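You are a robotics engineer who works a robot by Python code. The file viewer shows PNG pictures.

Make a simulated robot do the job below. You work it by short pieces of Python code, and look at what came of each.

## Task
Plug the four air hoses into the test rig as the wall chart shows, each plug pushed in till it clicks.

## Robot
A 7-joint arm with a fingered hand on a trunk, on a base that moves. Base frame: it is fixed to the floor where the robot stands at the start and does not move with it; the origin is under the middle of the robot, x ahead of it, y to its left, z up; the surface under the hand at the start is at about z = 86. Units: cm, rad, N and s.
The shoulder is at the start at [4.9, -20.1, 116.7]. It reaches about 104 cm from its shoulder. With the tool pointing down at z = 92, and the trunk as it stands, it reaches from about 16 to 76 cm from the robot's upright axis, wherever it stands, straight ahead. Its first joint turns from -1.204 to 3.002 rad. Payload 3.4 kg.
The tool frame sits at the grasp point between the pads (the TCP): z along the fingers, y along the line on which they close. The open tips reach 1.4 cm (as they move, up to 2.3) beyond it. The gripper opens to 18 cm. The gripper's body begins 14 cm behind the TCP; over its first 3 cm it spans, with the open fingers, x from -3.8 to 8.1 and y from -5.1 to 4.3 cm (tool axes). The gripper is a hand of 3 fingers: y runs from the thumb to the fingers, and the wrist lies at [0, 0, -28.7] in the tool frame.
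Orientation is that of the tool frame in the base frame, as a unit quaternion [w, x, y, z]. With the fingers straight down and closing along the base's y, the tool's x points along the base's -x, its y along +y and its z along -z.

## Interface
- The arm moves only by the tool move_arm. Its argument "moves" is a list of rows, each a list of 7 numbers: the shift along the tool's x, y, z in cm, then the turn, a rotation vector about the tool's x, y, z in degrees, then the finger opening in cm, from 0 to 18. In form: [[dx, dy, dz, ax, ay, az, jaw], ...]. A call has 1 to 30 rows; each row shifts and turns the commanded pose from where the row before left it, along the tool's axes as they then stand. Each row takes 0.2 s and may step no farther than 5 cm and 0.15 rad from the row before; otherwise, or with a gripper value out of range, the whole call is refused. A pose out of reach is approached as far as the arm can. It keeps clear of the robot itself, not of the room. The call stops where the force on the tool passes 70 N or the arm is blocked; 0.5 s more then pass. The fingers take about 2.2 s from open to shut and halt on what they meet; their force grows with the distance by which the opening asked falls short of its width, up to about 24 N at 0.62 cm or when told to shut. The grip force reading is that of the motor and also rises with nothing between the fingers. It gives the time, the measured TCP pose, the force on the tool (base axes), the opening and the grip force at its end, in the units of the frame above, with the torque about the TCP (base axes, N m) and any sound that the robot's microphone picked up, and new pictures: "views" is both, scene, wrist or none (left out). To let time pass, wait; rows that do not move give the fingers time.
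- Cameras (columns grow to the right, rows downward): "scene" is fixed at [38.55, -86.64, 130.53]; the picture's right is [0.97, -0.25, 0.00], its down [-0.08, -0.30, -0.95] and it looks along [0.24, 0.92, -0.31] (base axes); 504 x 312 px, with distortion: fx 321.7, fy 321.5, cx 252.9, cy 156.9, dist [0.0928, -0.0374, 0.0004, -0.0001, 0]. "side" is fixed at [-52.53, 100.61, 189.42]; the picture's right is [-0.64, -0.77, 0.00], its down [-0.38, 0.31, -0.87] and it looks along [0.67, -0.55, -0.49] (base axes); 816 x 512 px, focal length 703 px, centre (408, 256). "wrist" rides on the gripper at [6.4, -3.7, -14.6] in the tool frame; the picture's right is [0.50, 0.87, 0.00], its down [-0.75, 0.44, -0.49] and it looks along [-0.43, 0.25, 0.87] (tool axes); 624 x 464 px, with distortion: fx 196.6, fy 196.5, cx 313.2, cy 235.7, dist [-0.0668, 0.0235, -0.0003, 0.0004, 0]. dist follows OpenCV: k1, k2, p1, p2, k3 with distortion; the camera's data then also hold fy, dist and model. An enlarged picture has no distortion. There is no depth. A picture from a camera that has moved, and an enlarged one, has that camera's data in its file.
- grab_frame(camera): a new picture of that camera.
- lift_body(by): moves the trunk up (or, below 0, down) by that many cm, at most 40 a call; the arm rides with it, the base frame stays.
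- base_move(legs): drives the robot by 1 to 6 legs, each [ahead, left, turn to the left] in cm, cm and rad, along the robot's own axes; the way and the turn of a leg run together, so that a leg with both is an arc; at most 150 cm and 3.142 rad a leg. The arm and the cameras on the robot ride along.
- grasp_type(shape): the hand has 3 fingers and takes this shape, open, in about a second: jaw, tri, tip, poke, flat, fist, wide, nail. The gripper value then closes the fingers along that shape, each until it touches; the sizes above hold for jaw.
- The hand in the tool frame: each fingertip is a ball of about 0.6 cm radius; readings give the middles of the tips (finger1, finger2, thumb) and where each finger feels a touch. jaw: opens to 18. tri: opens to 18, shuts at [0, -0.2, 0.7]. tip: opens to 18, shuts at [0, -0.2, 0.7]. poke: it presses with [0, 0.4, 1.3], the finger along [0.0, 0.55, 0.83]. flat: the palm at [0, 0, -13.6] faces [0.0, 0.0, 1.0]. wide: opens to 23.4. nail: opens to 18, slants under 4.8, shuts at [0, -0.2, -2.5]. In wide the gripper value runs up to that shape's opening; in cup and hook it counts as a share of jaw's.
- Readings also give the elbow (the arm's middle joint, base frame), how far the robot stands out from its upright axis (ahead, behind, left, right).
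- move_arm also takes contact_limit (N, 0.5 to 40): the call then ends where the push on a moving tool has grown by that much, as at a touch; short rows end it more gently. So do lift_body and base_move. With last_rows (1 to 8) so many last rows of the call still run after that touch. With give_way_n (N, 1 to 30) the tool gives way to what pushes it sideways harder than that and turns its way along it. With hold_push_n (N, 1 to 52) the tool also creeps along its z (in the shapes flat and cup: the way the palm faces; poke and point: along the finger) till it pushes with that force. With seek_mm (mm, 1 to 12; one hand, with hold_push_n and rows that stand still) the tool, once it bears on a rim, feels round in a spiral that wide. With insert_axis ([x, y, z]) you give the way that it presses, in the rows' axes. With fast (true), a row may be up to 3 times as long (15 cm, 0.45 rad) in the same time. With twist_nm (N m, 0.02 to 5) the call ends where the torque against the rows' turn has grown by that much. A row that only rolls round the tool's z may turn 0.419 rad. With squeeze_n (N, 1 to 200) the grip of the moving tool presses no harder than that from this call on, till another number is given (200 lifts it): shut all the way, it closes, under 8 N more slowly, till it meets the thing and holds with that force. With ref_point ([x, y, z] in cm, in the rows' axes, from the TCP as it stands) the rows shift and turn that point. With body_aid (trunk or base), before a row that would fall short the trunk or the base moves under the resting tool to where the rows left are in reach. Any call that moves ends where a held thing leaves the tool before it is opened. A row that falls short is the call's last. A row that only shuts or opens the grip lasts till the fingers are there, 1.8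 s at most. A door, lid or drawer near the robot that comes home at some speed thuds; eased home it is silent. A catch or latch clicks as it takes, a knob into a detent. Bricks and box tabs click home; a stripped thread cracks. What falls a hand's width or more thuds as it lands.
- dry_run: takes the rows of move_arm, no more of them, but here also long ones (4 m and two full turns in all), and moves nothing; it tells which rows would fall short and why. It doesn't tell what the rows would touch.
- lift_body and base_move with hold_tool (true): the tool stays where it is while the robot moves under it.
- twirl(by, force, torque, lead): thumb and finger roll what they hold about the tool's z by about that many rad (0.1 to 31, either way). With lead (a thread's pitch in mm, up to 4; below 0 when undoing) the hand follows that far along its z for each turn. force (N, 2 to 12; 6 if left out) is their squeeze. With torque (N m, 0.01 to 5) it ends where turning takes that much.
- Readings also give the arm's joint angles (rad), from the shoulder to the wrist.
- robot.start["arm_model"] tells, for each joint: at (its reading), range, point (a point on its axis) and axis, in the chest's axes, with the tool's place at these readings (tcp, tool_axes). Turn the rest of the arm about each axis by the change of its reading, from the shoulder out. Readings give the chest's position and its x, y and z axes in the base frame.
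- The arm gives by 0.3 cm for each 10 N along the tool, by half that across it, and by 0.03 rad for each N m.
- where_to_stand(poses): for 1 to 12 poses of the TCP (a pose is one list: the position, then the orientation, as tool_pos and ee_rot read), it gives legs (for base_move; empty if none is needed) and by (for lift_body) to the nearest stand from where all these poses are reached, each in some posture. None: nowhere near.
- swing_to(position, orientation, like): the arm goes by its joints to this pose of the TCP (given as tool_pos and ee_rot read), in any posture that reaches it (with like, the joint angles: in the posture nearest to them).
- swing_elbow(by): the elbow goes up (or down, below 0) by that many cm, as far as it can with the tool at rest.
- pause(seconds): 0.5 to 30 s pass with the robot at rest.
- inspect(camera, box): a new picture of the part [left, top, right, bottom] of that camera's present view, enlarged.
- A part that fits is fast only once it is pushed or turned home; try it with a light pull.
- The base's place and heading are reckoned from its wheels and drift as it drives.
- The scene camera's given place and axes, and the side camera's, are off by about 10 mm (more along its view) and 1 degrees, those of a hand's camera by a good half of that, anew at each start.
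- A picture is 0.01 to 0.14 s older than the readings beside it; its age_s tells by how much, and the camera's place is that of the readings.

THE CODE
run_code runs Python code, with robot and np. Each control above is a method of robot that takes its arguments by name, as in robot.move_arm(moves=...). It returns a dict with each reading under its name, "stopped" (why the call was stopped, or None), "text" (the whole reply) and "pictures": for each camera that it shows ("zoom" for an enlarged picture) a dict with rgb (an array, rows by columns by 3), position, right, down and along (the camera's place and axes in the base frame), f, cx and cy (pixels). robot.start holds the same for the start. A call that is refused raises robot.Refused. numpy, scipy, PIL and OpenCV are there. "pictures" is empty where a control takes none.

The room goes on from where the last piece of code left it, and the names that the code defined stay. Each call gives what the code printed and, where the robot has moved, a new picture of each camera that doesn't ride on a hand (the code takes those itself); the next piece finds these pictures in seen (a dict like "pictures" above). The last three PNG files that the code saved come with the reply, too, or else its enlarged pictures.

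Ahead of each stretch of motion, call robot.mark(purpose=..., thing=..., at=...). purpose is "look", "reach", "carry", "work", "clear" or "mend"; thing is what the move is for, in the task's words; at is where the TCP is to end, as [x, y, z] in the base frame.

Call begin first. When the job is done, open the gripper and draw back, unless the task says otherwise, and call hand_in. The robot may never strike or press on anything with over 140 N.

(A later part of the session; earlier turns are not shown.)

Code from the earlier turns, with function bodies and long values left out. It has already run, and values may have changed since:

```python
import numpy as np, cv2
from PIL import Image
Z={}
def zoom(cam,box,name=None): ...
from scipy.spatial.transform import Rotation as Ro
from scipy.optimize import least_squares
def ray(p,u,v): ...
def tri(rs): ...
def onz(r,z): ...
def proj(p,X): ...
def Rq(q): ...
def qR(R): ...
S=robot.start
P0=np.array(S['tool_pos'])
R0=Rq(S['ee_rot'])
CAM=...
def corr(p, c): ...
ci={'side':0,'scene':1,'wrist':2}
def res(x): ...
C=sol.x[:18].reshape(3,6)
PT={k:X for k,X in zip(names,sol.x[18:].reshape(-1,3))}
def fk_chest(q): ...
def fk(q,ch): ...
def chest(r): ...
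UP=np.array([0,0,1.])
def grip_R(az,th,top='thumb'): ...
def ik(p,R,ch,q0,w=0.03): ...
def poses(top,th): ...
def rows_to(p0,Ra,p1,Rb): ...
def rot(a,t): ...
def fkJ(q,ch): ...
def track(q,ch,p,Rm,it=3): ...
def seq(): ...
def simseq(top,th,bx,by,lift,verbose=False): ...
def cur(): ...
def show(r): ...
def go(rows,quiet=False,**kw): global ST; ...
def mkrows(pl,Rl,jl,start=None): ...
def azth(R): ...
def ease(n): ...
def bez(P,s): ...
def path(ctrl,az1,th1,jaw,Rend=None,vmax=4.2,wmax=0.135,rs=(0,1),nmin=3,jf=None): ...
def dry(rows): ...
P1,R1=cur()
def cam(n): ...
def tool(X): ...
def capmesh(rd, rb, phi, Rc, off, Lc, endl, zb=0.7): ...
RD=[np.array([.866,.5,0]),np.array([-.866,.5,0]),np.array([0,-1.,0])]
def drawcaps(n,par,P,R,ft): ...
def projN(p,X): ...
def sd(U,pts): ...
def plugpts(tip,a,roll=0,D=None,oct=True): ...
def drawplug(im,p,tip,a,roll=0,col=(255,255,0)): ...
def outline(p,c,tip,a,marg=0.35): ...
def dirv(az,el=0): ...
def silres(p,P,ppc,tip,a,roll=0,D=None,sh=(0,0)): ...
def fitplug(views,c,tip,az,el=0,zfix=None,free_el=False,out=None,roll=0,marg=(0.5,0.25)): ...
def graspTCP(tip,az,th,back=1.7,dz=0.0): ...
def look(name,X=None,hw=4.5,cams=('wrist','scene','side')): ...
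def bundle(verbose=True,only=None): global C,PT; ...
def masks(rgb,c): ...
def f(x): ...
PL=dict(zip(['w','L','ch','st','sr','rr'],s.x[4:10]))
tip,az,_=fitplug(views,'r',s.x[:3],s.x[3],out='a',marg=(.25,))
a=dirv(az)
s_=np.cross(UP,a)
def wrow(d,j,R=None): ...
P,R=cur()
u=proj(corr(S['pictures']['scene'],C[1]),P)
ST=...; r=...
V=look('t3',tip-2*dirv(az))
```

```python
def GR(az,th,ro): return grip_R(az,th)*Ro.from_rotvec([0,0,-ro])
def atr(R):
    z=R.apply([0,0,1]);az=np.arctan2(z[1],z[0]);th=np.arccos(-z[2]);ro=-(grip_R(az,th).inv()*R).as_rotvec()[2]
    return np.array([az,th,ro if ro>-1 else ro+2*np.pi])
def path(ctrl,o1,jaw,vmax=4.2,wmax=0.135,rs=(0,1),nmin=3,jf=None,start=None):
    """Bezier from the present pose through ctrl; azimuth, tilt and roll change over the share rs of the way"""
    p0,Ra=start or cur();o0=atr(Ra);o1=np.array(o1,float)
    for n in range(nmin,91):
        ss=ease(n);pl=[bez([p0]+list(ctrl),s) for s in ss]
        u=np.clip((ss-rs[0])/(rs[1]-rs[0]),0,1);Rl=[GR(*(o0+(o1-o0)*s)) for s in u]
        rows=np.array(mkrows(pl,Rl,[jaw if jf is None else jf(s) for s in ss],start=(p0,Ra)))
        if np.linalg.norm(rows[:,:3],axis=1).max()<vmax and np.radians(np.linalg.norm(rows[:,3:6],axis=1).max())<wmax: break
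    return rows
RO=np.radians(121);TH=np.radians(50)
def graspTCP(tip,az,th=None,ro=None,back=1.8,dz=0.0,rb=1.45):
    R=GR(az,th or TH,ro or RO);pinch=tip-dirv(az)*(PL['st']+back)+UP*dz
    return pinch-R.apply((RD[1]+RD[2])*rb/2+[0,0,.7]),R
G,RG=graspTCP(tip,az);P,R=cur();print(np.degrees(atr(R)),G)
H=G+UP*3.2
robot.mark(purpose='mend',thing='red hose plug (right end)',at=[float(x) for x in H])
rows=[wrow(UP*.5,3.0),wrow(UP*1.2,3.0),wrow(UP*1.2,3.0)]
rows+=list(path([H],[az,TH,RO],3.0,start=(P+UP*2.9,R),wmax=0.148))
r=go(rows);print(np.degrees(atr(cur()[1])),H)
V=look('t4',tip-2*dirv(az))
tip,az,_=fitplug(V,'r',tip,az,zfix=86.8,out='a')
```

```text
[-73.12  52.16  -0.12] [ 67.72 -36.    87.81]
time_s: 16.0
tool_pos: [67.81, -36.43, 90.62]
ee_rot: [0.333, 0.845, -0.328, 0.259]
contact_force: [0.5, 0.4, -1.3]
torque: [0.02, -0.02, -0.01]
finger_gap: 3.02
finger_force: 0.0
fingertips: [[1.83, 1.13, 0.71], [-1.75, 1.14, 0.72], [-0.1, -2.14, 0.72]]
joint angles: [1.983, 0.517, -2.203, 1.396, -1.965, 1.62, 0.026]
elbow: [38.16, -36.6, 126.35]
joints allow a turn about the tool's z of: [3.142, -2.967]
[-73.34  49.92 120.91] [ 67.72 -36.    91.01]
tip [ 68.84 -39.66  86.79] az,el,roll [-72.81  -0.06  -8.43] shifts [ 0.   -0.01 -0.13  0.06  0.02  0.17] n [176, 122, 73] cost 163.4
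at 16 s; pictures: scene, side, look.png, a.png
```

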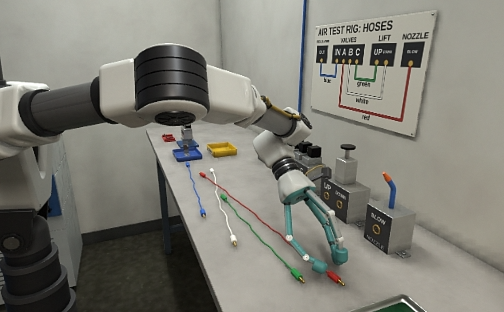

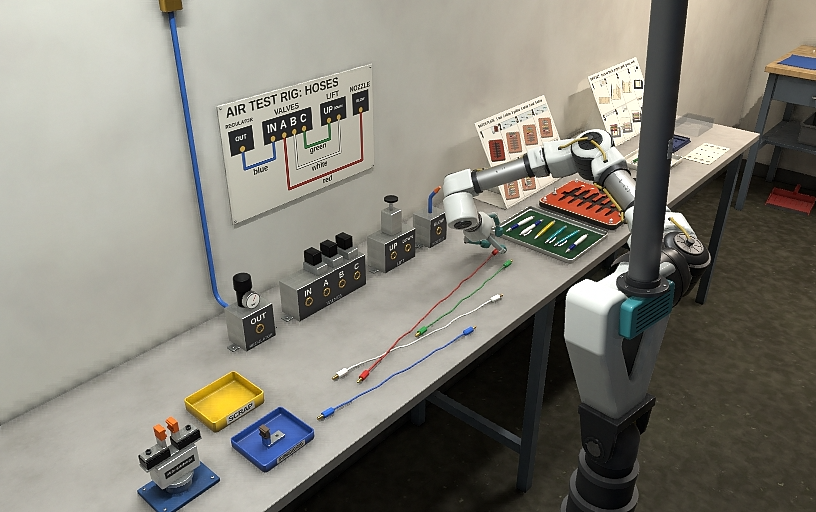

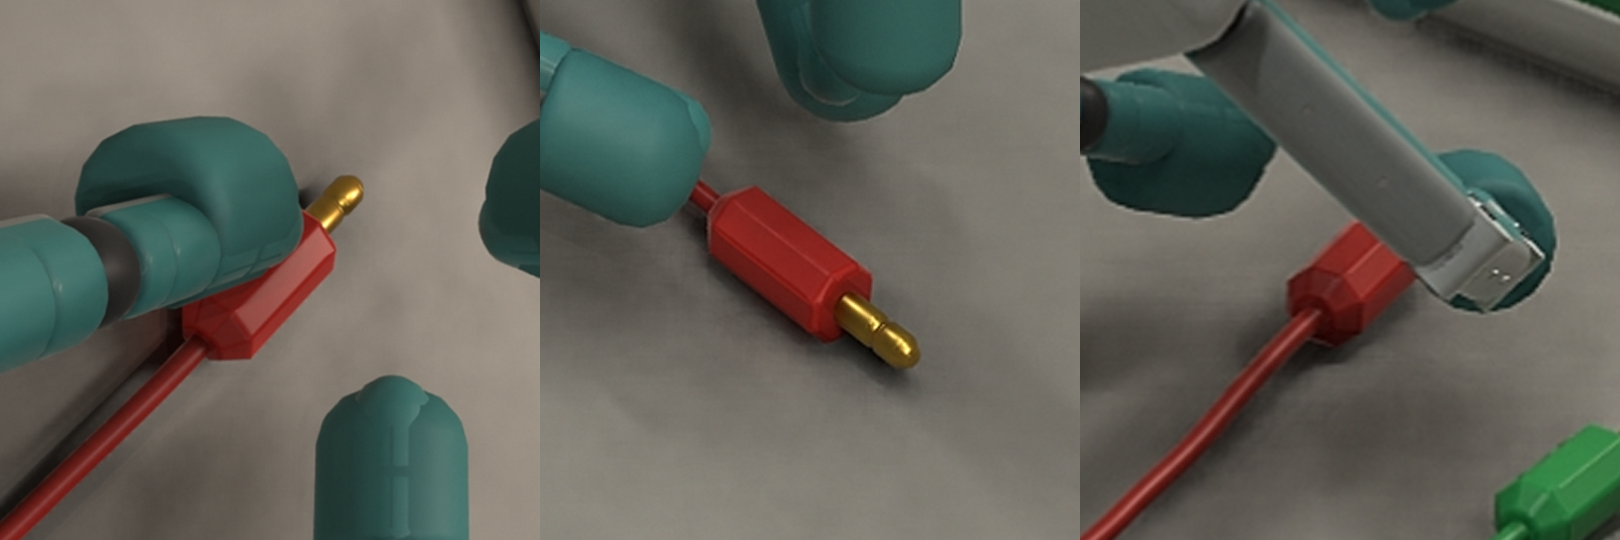

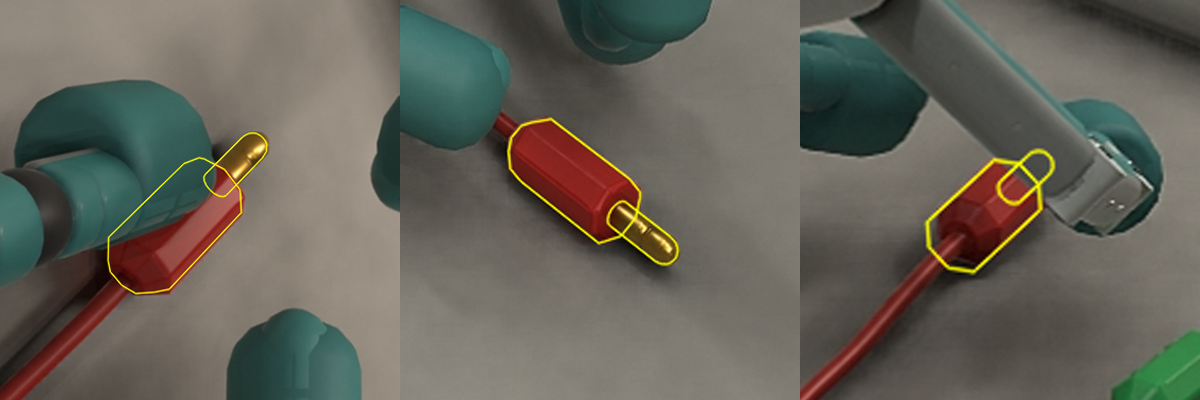

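```python
def zoomX(c,X,name,hw=2.5,minpx=None):
    p=robot.grab_frame(camera=c)['pictures'][c];q=corr(p,C[ci[c]]);H,W=p['rgb'].shape[:2]
    dep=(X-q['position'])@q['along']
    if dep<3: return None
    u=proj(q,X)
    if not(6<u[0]<W-6 and 6<u[1]<H-6): return None
    h=max(hw*q['f']/dep,H/12)
    box=[max(0,u[0]-h),max(0,u[1]-h),min(W,u[0]+h),min(H,u[1]+h)]
    Z[name]=robot.inspect(camera=c,box=[int(round(b)) for b in box])['pictures']['zoom'];CAM[name]=c;return name
def crop(n,X,hw,sz=300,im=None):
    q=cam(n);u=proj(q,X);k=sz/2/(hw*q['f']/((X-q['position'])@q['along']))
    return cv2.warpAffine(Z[n]['rgb'] if im is None else im,np.array([[k,0,sz/2-k*u[0]],[0,k,sz/2-k*u[1]]]),(sz,sz),flags=cv2.INTER_CUBIC),u,k
full=robot.grab_frame(camera='wrist')['pictures']['wrist'];Image.fromarray(full['rgb']).save('b.png')
ims=[]
for k in ['BLOW','DOWN','g2tip']:
    n=zoomX('wrist',PT[k],'t4'+k)
    if n: im,u,kk=crop(n,PT[k],2.0,400);cv2.drawMarker(im,(200,200),(255,0,255),cv2.MARKER_CROSS,12);ims.append(im);print(k,u,kk)
Image.fromarray(np.hstack(ims)).save('a.png')
Z['t4f']=zoom('wrist',[272,190,352,270],'c');CAM['t4f']='wrist'
P,R=cur();tp=[P+R.apply(rd*2.1+[0,0,.7]) for rd in RD];print([proj(cam('t4f'),X) for X in tp],proj(cam('t4f'),tip))
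```

```text
g2tip [312.62 225.32] 1.9235854122792013
[array([434.72, 132.1 ]), array([313.64, 305.16]), array([196.44, 129.81])] [278.73 104.33]
at 16 s; pictures: b.png, a.png, c.png
```

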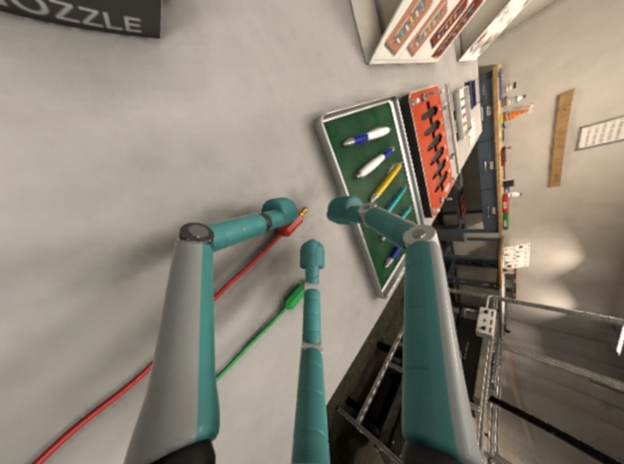

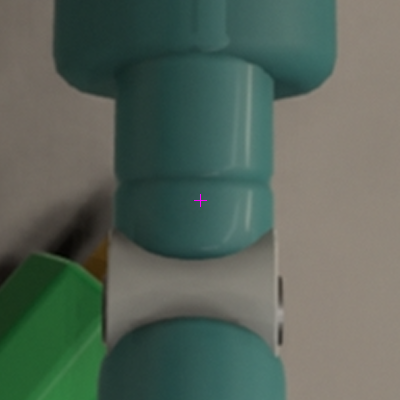

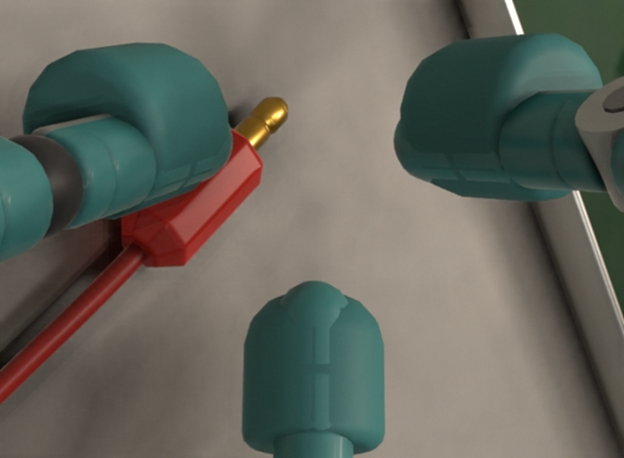

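```python
np.set_printoptions(precision=3)
def intool(p,P,R): return R.inv().apply(p['position']-P),R.inv().apply(p['along']),R.inv().apply(p['right'])
print(intool(S['pictures']['wrist'],P0,R0));print(intool(Z['w1'],P1,R1))
print(intool(Z['t1w2'],np.array([67.8,-35.98,88.05]),Rq([0.064,-0.131,0.889,-0.434])));print(intool(Z['t4f'],P,R));print(intool(full,P,R))
print(Z['t1w2']['cx'],Z['t1w2']['cy'],Z['t4f']['cx'],Z['t4f']['cy'])
np.set_printoptions(precision=2)
```

```text
(array([  6.472,  -3.743, -14.567]), array([-0.428,  0.247,  0.869]), array([0.501, 0.866, 0.   ]))
(array([  6.49 ,  -3.738, -14.644]), array([-0.426,  0.247,  0.871]), array([ 0.5  ,  0.866, -0.001]))
(array([  6.438,  -3.523, -14.507]), array([-0.428,  0.245,  0.87 ]), array([0.5  , 0.866, 0.002]))
(array([  6.296,  -3.677, -14.633]), array([-0.427,  0.249,  0.869]), array([ 0.502,  0.865, -0.002]))
(array([  6.296,  -3.677, -14.633]), array([-0.427,  0.249,  0.869]), array([ 0.502,  0.865, -0.002]))
319.0 261.9 319.0 261.9
at 16 s; pictures: none, as the robot has not moved
```

```python
mr=np.array([.5,.8660,0]);ma=np.array([-.427,.2465,.8701]);ma/=np.linalg.norm(ma);MM=np.array([mr,np.cross(ma,mr),ma]).T;MP=np.array([6.41,-3.70,-14.6])
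def camtool(p):
    R=Ro.from_matrix(np.array([p['right'],p['down'],p['along']]).T@MM.T);return np.array(p['position'])-R.apply(MP),R
def cur(): return camtool(robot.grab_frame(camera='wrist')['pictures']['wrist'])
def tipsat(n,r): P,R=camtool(Z[n]);return [P+R.apply(rd*r+[0,0,.7]) for rd in RD]
t0,t1_,t2_,t4_=tipsat('wF',9.6),tipsat('w1',2.33),tipsat('t1w2',2.06),tipsat('t4f',2.1)
known=[('sH',447,462,t0[0]),('sH',239,362,t0[1]),('sH',501,340,t0[2]),('cH',311,221,t0[1]),('cH',228,265,t0[2]),('wF',307,124,t0[1]),('w1',238,348,t1_[1]),
('t1w2',427,140,t2_[0]),('t1w2',194,140,t2_[2]),('t1scene',186,159,t2_[0]),('t4f',432,143,t4_[0]),('t4f',316,316,t4_[1]),('t4f',193,140,t4_[2])]
p=cam('t4scene');print(proj(p,tip),proj(cam('t4side'),tip));Image.fromarray(Z['t4scene']['rgb']).save('a.png')
ZAX=86.6
bundle(only=['OUT','A','C','BLOW','r2tip','r2b','g2tip','g2b'])
print(cur()[0],ST['tool_pos'])
tip,az,_=fitplug(['t4f','t4scene','t4side'],'r',tip-[0,0,.2],az,out='b')
```

```text
[304.73 197.48] [430.15 234.38]
[[ 0.43  0.31  0.68 -0.21  1.    0.35]
 [-0.46 -0.23 -0.65 -0.12 -0.04  0.06]
 [ 0.02 -0.38 -0.57 -0.73  0.31 -0.27]] 21.018616980747755
OUT [73.98 37.84 90.48] [0.  0.4 0.3]
A [76.96 16.55 90.48] [0.2 0.7 0.7]
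C [78.42  5.64 90.48] [0.3 0.1 0.6]
BLOW [ 83.16 -28.49  90.48] [0.3 0.4 2.5 2.1 0.4]
r2tip [ 68.7  -39.35  86.73] [1.2 1.1 1.8 1.1 1.8 0.8 1.1]
r2b [ 67.91 -36.66  86.75] [0.9 0.6 1.3]
g2tip [ 61.32 -37.37  86.71] [1.1 0.4 1.7 1.1 0.5 0.6]
g2b [ 60.74 -34.62  86.74] [1.  0.9 1.3 1.5 0.8]
[('sH', array([-2., -3.])), ('sH', array([ 4., -1.])), ('sH', array([-1., -0.])), ('cH', array([-1.,  2.])), ('cH', array([-1.,  1.])), ('wF', array([0., 3.])), ('w1', array([ 1., -2.])), ('t1w2', array([3., 2.])), ('t1w2', array([1., 1.])), ('t1scene', array([-1., -5.])), ('t4f', array([-0., -2.])), ('t4f', array([-4., -2.])), ('t4f', array([-1., -1.]))]
[ 67.67 -36.39  90.6 ] [67.81, -36.43, 90.62]
tip [ 68.8  -39.79  86.71] az,el,roll [-72.81   0.09  -8.33] shifts [-0.   -0.01 -0.09  0.03  0.1  -0.02] n [129, 122, 70] cost 149.9
at 16 s; pictures: a.png, b.png
```

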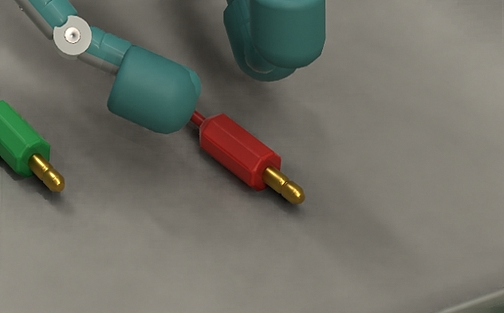

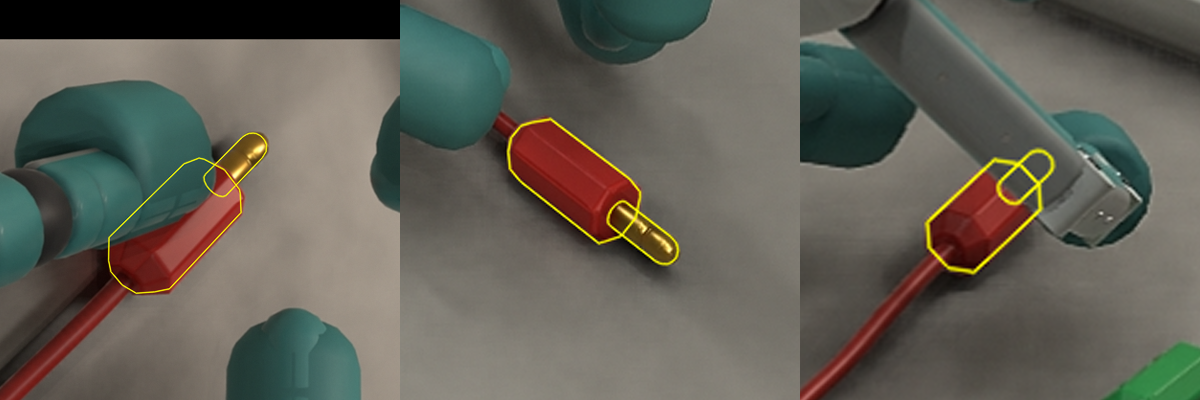

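```python
G,RG=graspTCP(tip,az,dz=0.25)
robot.mark(purpose='mend',thing='red hose plug (right end)',at=[float(x) for x in G])
rows=path([G+[0,0,1.5],G],[az,TH,RO],2.6,vmax=1.0,rs=(0,.6))
r=go(rows,contact_limit=2.5);print(cur()[0],G)
def rel(tip,az,el=0):
    P,R=cur();a=dirv(az,el);s_=np.cross(UP,a);s_/=np.linalg.norm(s_);B=np.array([a,s_,np.cross(a,s_)]);f=tip-a*PL['st']
    print('tips vs plug face (fwd,left,up):',[B@(P+R.apply(t)-f) for t in ST['fingertips']])
    if ST.get('touch'): print('touch:',[None if t is None else B@(P+R.apply(t)-f) for t in ST['touch']])
rel(tip,az)
V=look('t5',tip-2*dirv(az))
```

```text
time_s: 17.4
tool_pos: [67.85, -36.53, 88.05]
ee_rot: [0.332, 0.848, -0.322, 0.259]
contact_force: [-0.6, 0.3, 1.0]
torque: [0.03, -0.03, 0.03]
finger_gap: 2.48
finger_force: 0.2
fingertips: [[1.76, 0.99, 0.77], [-1.55, 0.94, 0.63], [-0.05, -1.94, 0.7]]
touch: [-, -, [-0.4, -2.09, 1.49]]
joint angles: [1.943, 0.515, -2.21, 1.389, -1.991, 1.587, 0.044]
elbow: [38.45, -36.62, 124.59]
joints allow a turn about the tool's z of: [3.142, -2.967]
[ 67.73 -36.59  87.88] [ 67.81 -36.55  87.96]
tips vs plug face (fwd,left,up): [array([ 0.03, -0.01,  2.22]), array([-1.92, -1.67,  0.12]), array([-2.  ,  1.57, -0.07])]
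touch: [None, None, array([-1.64,  1.52, -0.87])]
at 17 s; pictures: scene, side, look.png
```

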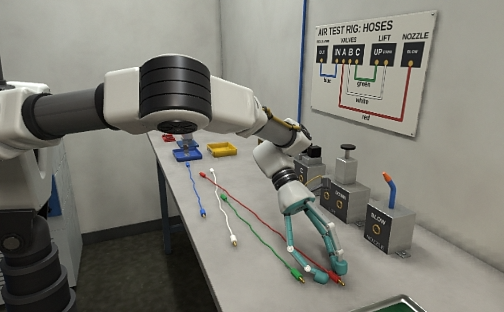

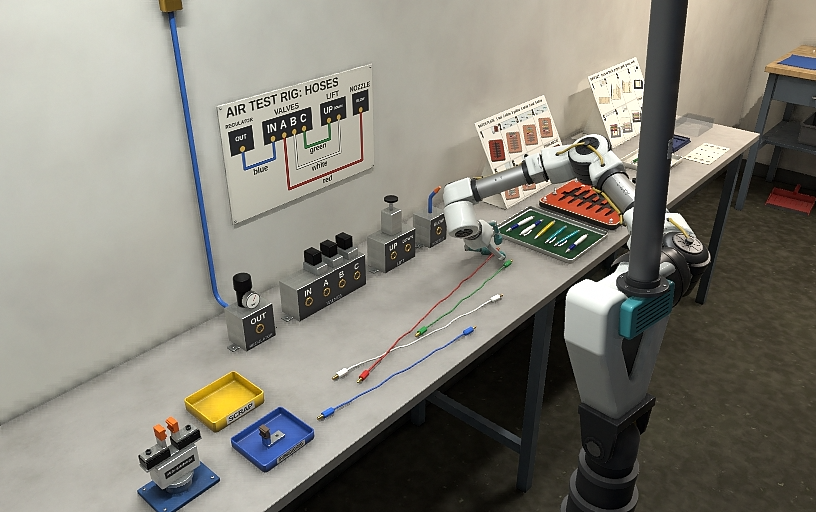

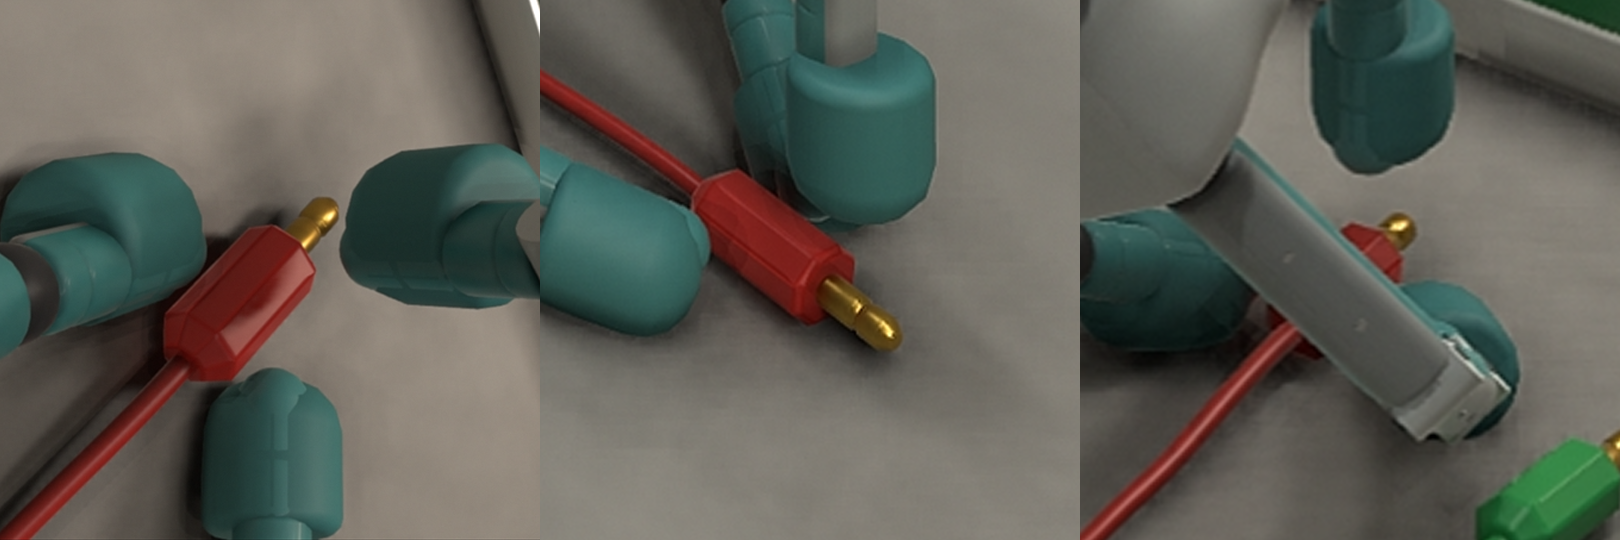

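```python
r=go([wrow(-UP*.1,2.0),wrow(-UP*.05,2.0),wrow([0,0,0],0),wrow([0,0,0],0),wrow([0,0,0],0)],squeeze_n=6)
rel(tip,az)
def st():
    global ST
    r=robot.pause(seconds=0.5);ST=r;print(r['time_s'],'gap',r['finger_gap'],'F',r['finger_force'],r['fingertips'],r.get('touch'),r['mean force'])
st();rel(tip,az)
V=look('t6',tip-2*dirv(az))
tip2,az2,el2=fitplug(V[:2],'r',tip,az,free_el=True,out='a')
```

```text
time_s: 18.6
tool_pos: [67.88, -36.52, 87.89]
ee_rot: [0.331, 0.848, -0.322, 0.259]
contact_force: [0.0, 0.6, 0.2]
mean force: [0.33, 0.15, 0.16]
torque: [-0.02, -0.01, 0.0]
finger_gap: 1.77
finger_force: 6.6
fingertips: [[0.48, 0.32, 0.36], [-1.04, 0.7, 0.65], [-0.03, -1.32, 0.6]]
touch: [[0.07, 0.11, 0.73], [-0.86, 0.39, 0.59], [-0.18, -0.88, 0.62]]
joint angles: [1.941, 0.515, -2.21, 1.389, -1.993, 1.583, 0.045]
elbow: [38.74, -36.99, 124.76]
joints allow a turn about the tool's z of: [3.142, -2.967]
tips vs plug face (fwd,left,up): [array([-1.23, -0.13,  1.32]), array([-1.71, -1.24,  0.29]), array([-1.88,  1.01,  0.19])]
touch: [array([-1.24, -0.16,  0.73]), array([-1.77, -0.88,  0.33]), array([-1.8 ,  0.56,  0.25])]
19.1 gap 1.77 F 6.1 [[0.48, 0.32, 0.36], [-1.04, 0.7, 0.65], [-0.03, -1.32, 0.6]] [[0.04, 0.12, 0.72], [-0.83, 0.36, 0.6], [-0.23, -0.86, 0.55]] [-0.28, 0.36, -0.15]
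tips vs plug face (fwd,left,up): [array([-1.23, -0.12,  1.32]), array([-1.71, -1.24,  0.29]), array([-1.88,  1.01,  0.19])]
touch: [array([-1.26, -0.18,  0.72]), array([-1.75, -0.84,  0.33]), array([-1.87,  0.52,  0.27])]
tip [ 68.87 -39.74  86.79] az,el,roll [-69.46  -2.49   3.81] shifts [0.   0.   0.05 0.17] n [125, 131] cost 32.5
at 19 s; pictures: scene, side, look.png, a.png
```

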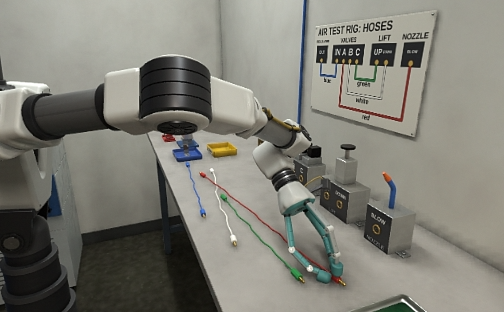

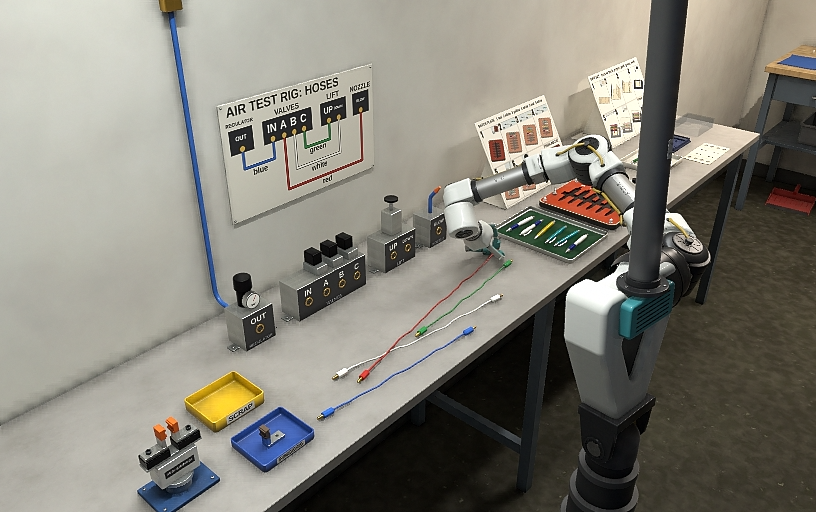

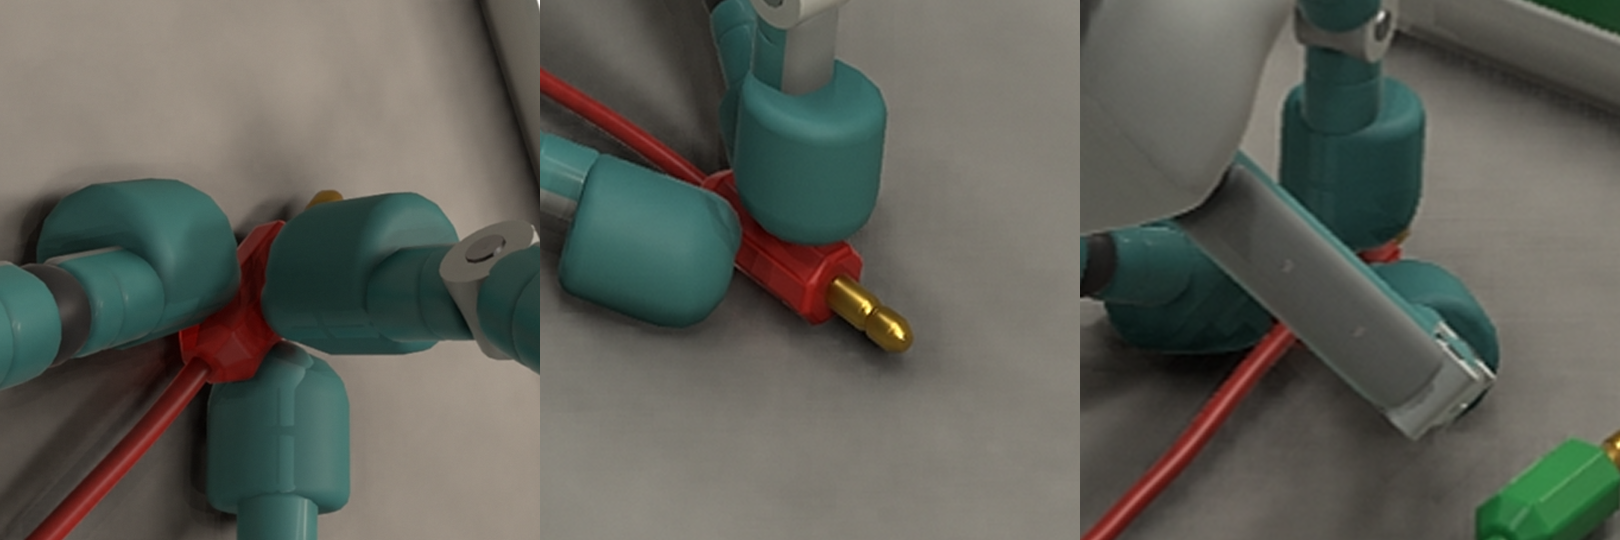

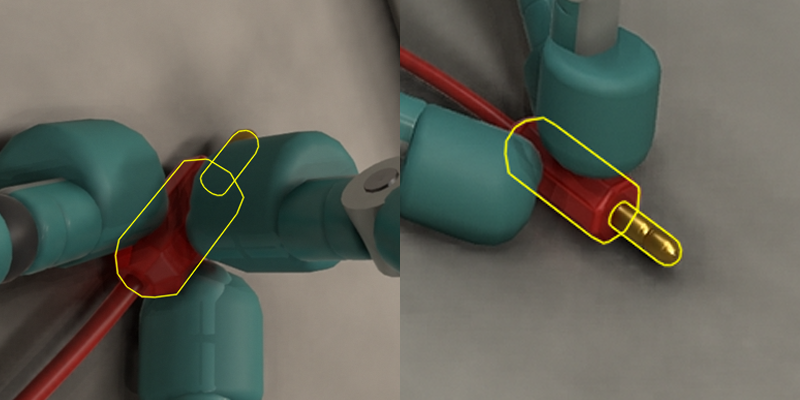

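```python
r=go([wrow([0,0,0],0)]*3,squeeze_n=14,quiet=True);print(r['finger_gap'],r['finger_force'],r['fingertips'],r.get('touch'),r['contact_force'])
st();rel(tip,az)
V=look('t7',tip-2*dirv(az))
tip2,az2,el2=fitplug(V[:2],'r',tip2,az2,free_el=True,out='a')
```

```text
1.69 9.7 [[0.3, 0.12, 0.43], [-1.04, 0.7, 0.65], [-0.01, -1.24, 0.65]] [[0.14, 0.06, 1.05], [-0.92, 0.28, 0.61], [-0.23, -0.98, 0.56]] [0.1, 0.8, 2.5]
20.8 gap 1.7 F 9.8 [[0.3, 0.12, 0.43], [-1.1, 0.65, 0.58], [-0.01, -1.24, 0.65]] [[0.17, 0.1, 0.99], [-0.93, 0.24, 0.63], [-0.27, -0.98, 0.56]] [-0.41, -0.02, 1.54]
tips vs plug face (fwd,left,up): [array([-1.35, -0.06,  1.13]), array([-1.83, -1.24,  0.33]), array([-1.81,  0.94,  0.25])]
touch: [array([-1.  , -0.11,  0.68]), array([-1.83, -0.8 ,  0.25]), array([-1.93,  0.59,  0.24])]
tip [ 68.8  -39.74  86.83] az,el,roll [-71.22  -0.76   5.11] shifts [0.   0.   0.05 0.18] n [116, 143] cost 39.1
at 21 s; pictures: scene, side, look.png, a.png
```

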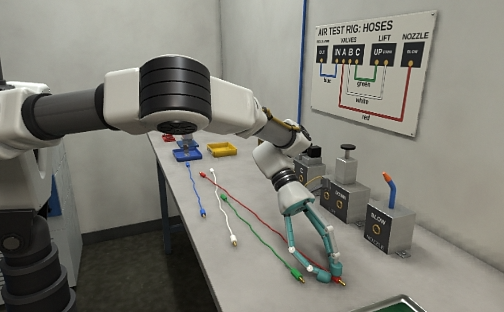

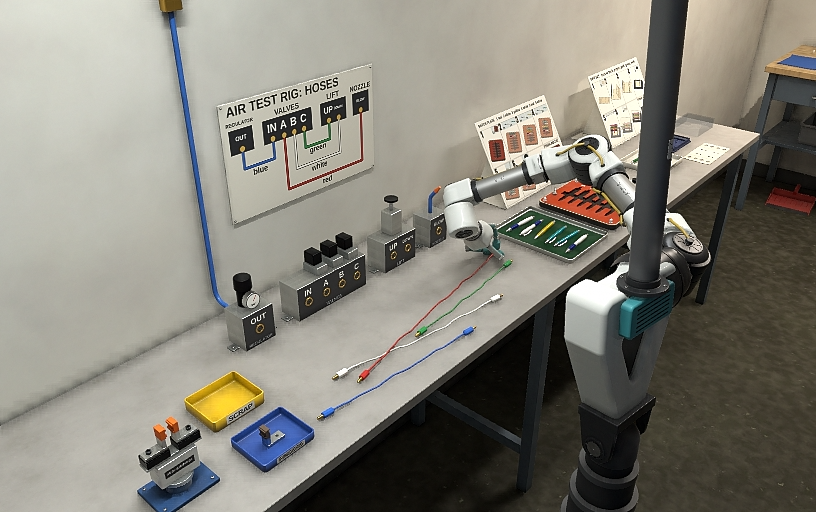

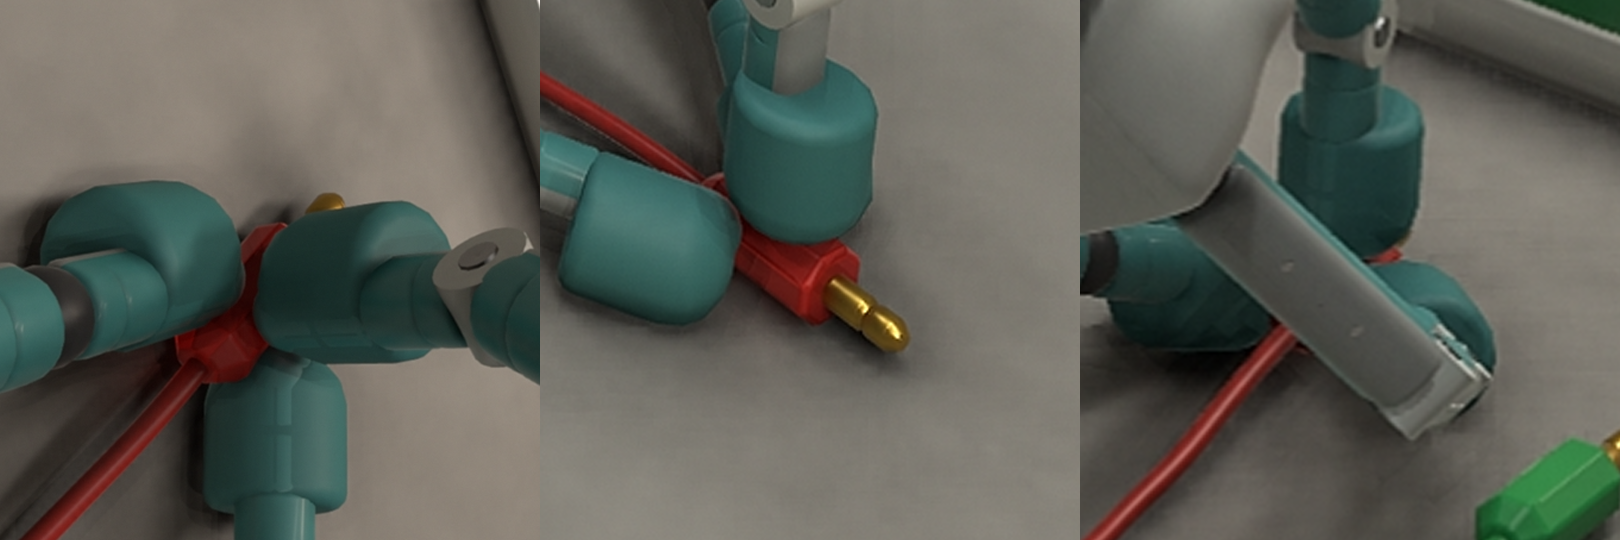

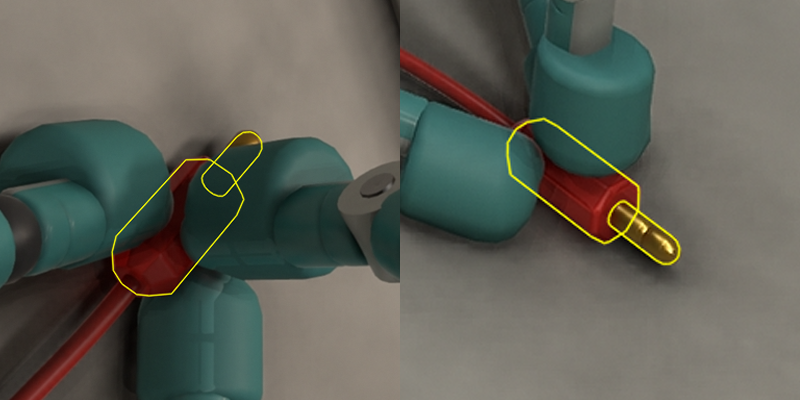

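```python
def inhand(tip,az,el):
    P,R=cur();return R.inv().apply(tip-P),R.inv().apply(dirv(az,el))
def fromhand(h,PR=None):
    P,R=PR or cur();a=R.apply(h[1]);return P+R.apply(h[0]),np.arctan2(a[1],a[0]),np.arcsin(a[2])
HP=inhand(tip2,az2,el2);print(HP)
P,R=cur()
robot.mark(purpose='carry',thing='red hose plug to BLOW',at=[float(x) for x in P+UP*3.5])
r=go([wrow(UP*.5,0),wrow(UP*.9,0),wrow(UP*1.2,0),wrow(UP*.9,0)])
t_,a_,e_=fromhand(HP);V=look('t8',t_-2*dirv(a_))
tip2,az2,el2=fitplug(V[:2],'r',t_,a_,e_,free_el=True,out='a');print(inhand(tip2,az2,el2));rel(tip2,az2,el2)
```

```text
(array([1.22, 0.6 , 3.24]), array([0.55, 0.31, 0.77]))
time_s: 22.1
tool_pos: [67.9, -36.74, 90.16]
ee_rot: [0.332, 0.848, -0.321, 0.259]
contact_force: [1.0, -0.6, -0.2]
torque: [-0.02, -0.04, -0.01]
finger_gap: 0.11
finger_force: 0.1
fingertips: [[0.55, 0.29, 0.65], [-0.61, 0.29, 0.64], [0.04, -0.84, 0.82]]
joint angles: [1.977, 0.527, -2.199, 1.401, -1.981, 1.606, 0.016]
elbow: [38.26, -37.18, 126.38]
joints allow a turn about the tool's z of: [3.142, -2.967]
stopped in row 4: the held thing left the tool; the commanded pose is now the measured one
tip [ 70.75 -38.2   87.3 ] az,el,roll [-75.23  -6.6   13.23] shifts [-0.01  0.01  0.21  0.04] n [76, 92] cost 120.0
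(array([ 0.52, -2.32,  3.65]), array([0.45, 0.32, 0.83]))
tips vs plug face (fwd,left,up): [array([-0.13, -2.28,  2.81]), array([-0.66, -2.91,  1.99]), array([-0.58, -1.6 ,  1.87])]
at 24 s; pictures: scene, side, look.png, a.png
```

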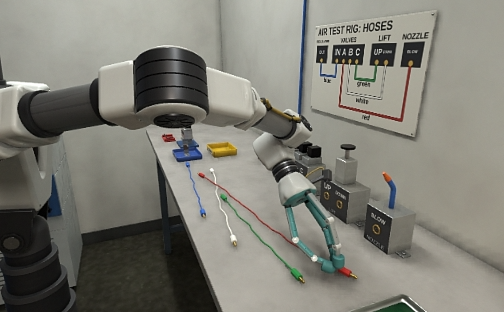

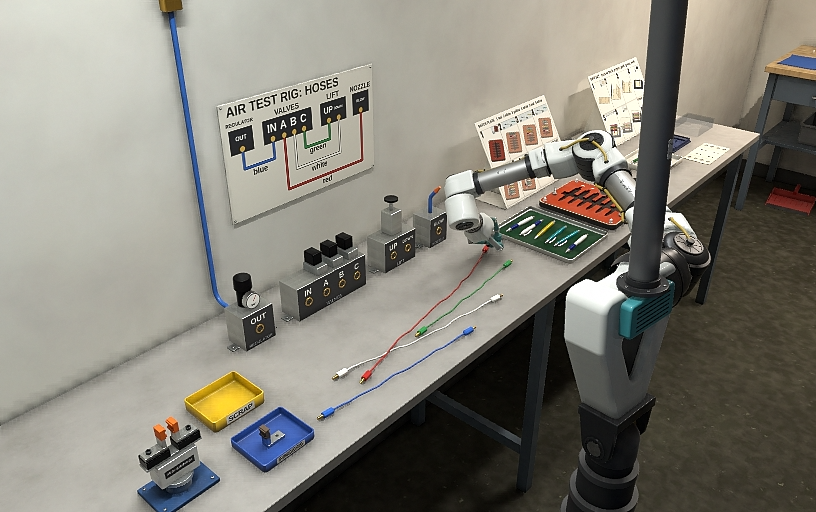

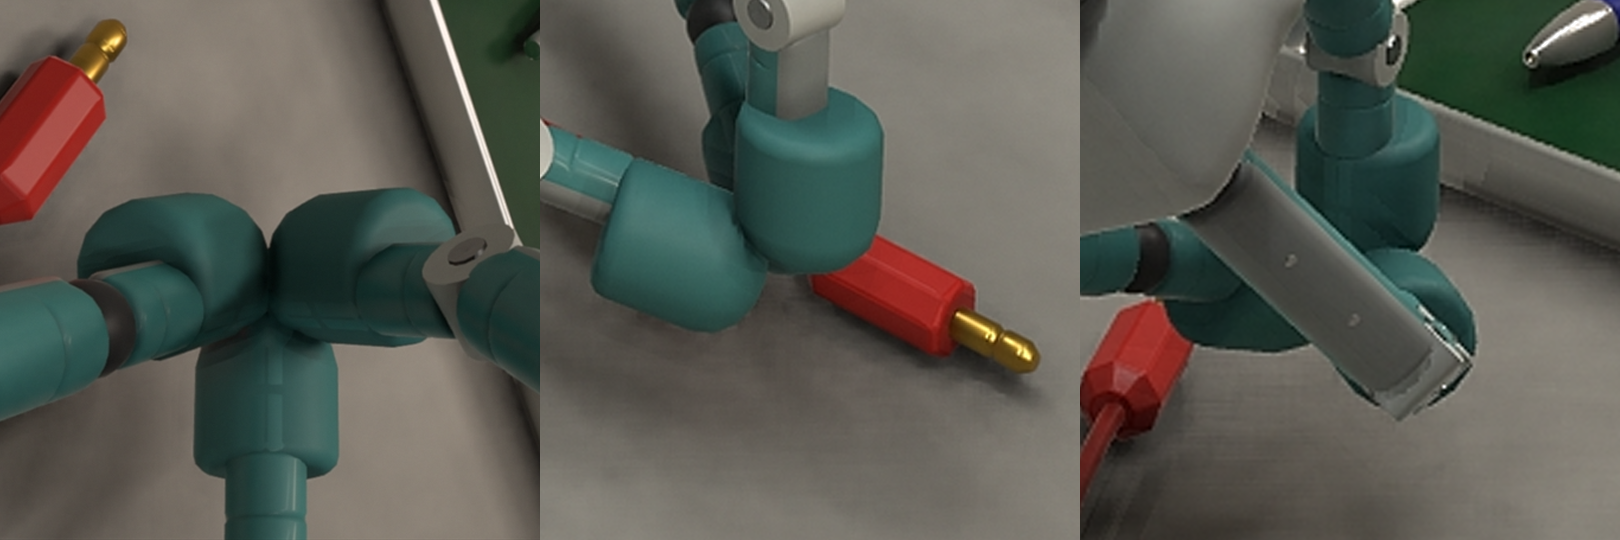

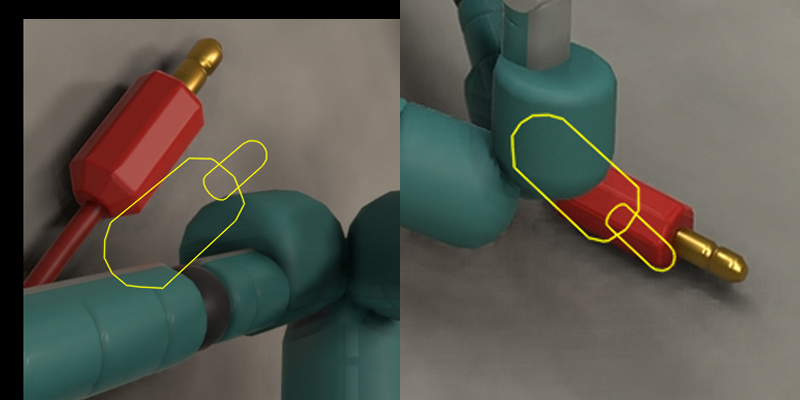

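```python
def guess(n,c,X,z=86.65,rad=6):
    p=cam(n);m,br,_=masks(p['rgb'],c);ppc=p['f']/((X-p['position'])@p['along']);k=max(3,int(.55*ppc))|1
    mo=cv2.morphologyEx(m.astype(np.uint8),cv2.MORPH_OPEN,cv2.getStructuringElement(cv2.MORPH_ELLIPSE,(k,k)))
    nb,lb,sb,cb=cv2.connectedComponentsWithStats(mo);ns,ls,ss,cs=cv2.connectedComponentsWithStats(cv2.morphologyEx(br.astype(np.uint8),cv2.MORPH_CLOSE,np.ones((5,5),np.uint8)))
    B=min([onz(ray(p,*cb[i]),z) for i in range(1,nb)],key=lambda b:np.linalg.norm(b-X))
    T=min([onz(ray(p,*cs[i]),z) for i in range(1,ns) if ss[i,4]>.08*ppc**2],key=lambda t:np.linalg.norm(t-B))
    a=(T-B)/np.linalg.norm(T-B);return T+a*.7,np.arctan2(a[1],a[0])
X=np.array([70.8,-37.5,86.65]);zoomX('wrist',X,'u0',4)
t_,a_=guess('u0','r',X);print(t_,np.degrees(a_))
V=look('u1',t_-2*dirv(a_))
tip,az,_=fitplug(V,'r',t_,a_,out='a')
for n in ['t5wrist','t6wrist','t7wrist']: print(camtool(Z[n])[0])
```

```text
[ 72.35 -38.83  86.65] -66.21916885154032
tip [ 72.31 -38.49  86.91] az,el,roll [-61.57  -0.18 -11.85] shifts [ 0.   -0.01 -0.08  0.18  0.16  0.08] n [133, 217, 81] cost 53.7
[ 67.73 -36.59  87.88]
[ 67.7  -36.58  87.82]
[ 67.68 -36.58  87.88]
at 24 s; pictures: look.png, a.png
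```

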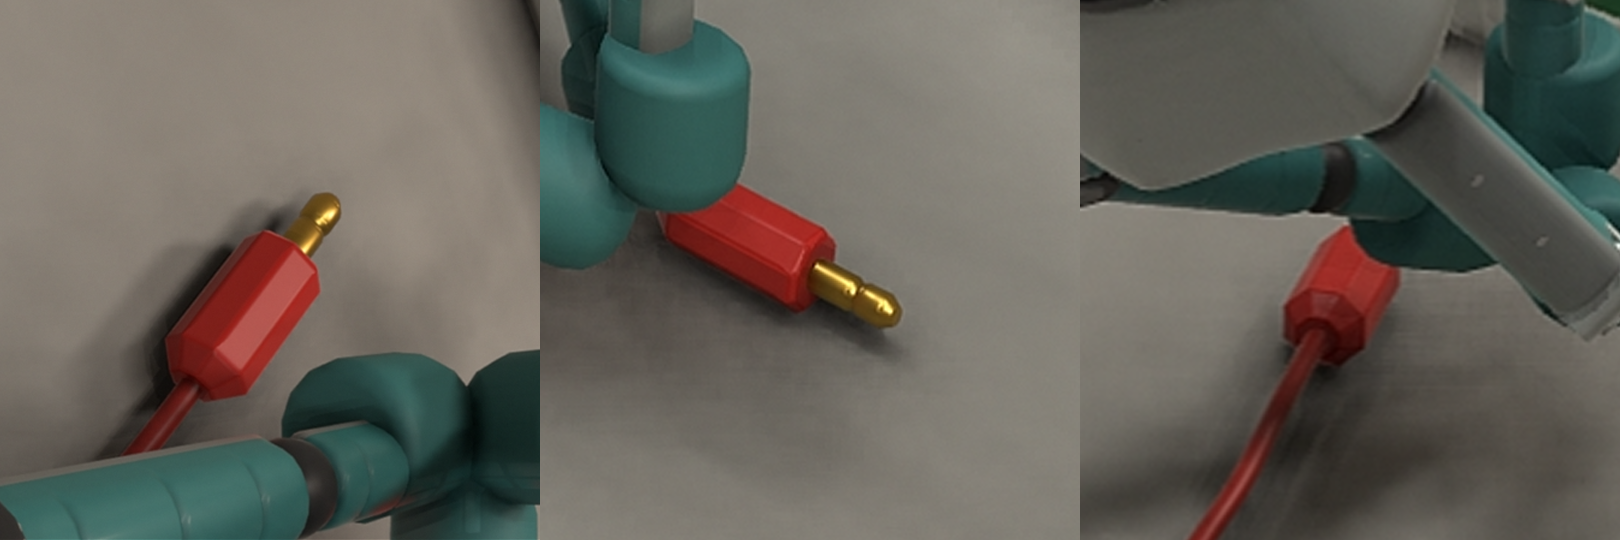

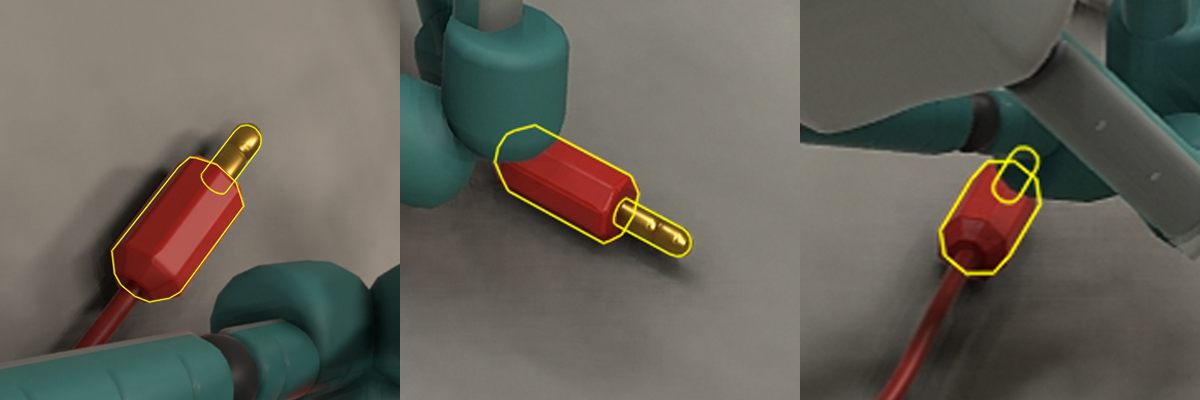

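```python
def fitplug(views,c,tip,az,el=0,zfix=None,free_el=False,out=None,roll=0,marg=(0.5,0.25),sw=0.07,pr=True):
    x=np.r_[tip,az,el,roll,np.zeros(2*len(views)),1.0]
    for mg in marg:
        O=[outline(cam(n),c,x[:3],dirv(x[3],x[4]),mg) for n in views]
        def f(x):
            r=[];D=dict(PL)
            for i,(n,(P,ppc)) in enumerate(zip(views,O)):
                if len(P):
                    e=(silres(cam(n),P,ppc,x[:3],dirv(x[3],x[4]),x[5],None,x[6+2*i:8+2*i]*ppc)+(x[-1]-1)*(CAM[n]=='wrist'))/0.03
                    r+=list(np.sign(e)*np.sqrt(2*(np.sqrt(1+e*e)-1))/np.sqrt(max(1,len(P)/20)))
                r+=list(x[6+2*i:8+2*i]/(sw if CAM[n]=='wrist' else 0.1))
            r+=[(x[4]-el)/(0.3 if free_el else 0.005),(x[5]-roll)/0.15,(x[-1]-1)/0.03]
            if zfix: r+=[(x[2]-zfix)/0.04]
            return np.array(r)
        s=least_squares(f,x);x=s.x
    if pr: print('tip',x[:3],'az,el,roll',np.degrees(x[3:6]),'shifts',x[6:],'n',[len(o[0]) for o in O],'cost',round(s.cost,1))
    if out:
        ims=[]
        for i,n in enumerate(views):
            p=cam(n);im=Z[n]['rgb'].copy();ppc=O[i][1];p['cx']+=x[6+2*i]*ppc;p['cy']+=x[7+2*i]*ppc
            drawplug(im,p,x[:3],dirv(x[3],x[4]),x[5]);ims.append(crop(n,x[:3]-2*dirv(x[3],x[4]),4.2,480,im)[0])
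        Image.fromarray(np.hstack(ims)).save(out+'.png')
    return x[:3],x[3],x[4]
ZAX=86.68
tip,az,_=fitplug(V,'r',tip,az,zfix=ZAX)
TH=np.radians(57);RO=np.radians(117)
G,RG=graspTCP(tip,az,dz=0.1,rb=1.3,back=1.75)
P,R=cur();print(P,G)
robot.mark(purpose='mend',thing='red hose plug (right end)',at=[float(x) for x in G])
H=G+UP*1.9
rows=path([P+UP*.5,H+UP*.8,H],[az,TH,RO],2.7,vmax=2.0)
r=go(rows,quiet=True);print(cur()[0],H)
V=look('u2',tip-2*dirv(az));tip,az,_=fitplug(V,'r',tip,az,zfix=ZAX,out='a');rel(tip,az)
```

```text
tip [ 72.28 -38.59  86.7 ] az,el,roll [-61.58  -0.12 -14.06] shifts [ 0.02 -0.04 -0.08 -0.06  0.05 -0.03  0.98] n [134, 217, 74] cost 28.2
[ 67.9  -36.68  90.23] [ 70.58 -35.53  87.73]
[ 70.53 -35.5   89.57] [ 70.58 -35.53  89.63]
tip [ 72.19 -38.53  86.7 ] az,el,roll [-61.17  -0.09  -2.65] shifts [ 0.02  0.01  0.03 -0.03  0.01 -0.07  1.  ] n [160, 215, 40] cost 34.9
tips vs plug face (fwd,left,up): [array([-0.31, -0.17,  4.12]), array([-2.  , -1.71,  1.5 ]), array([-1.84,  1.74,  1.68])]
at 25 s; pictures: scene, side, look.png, a.png
```

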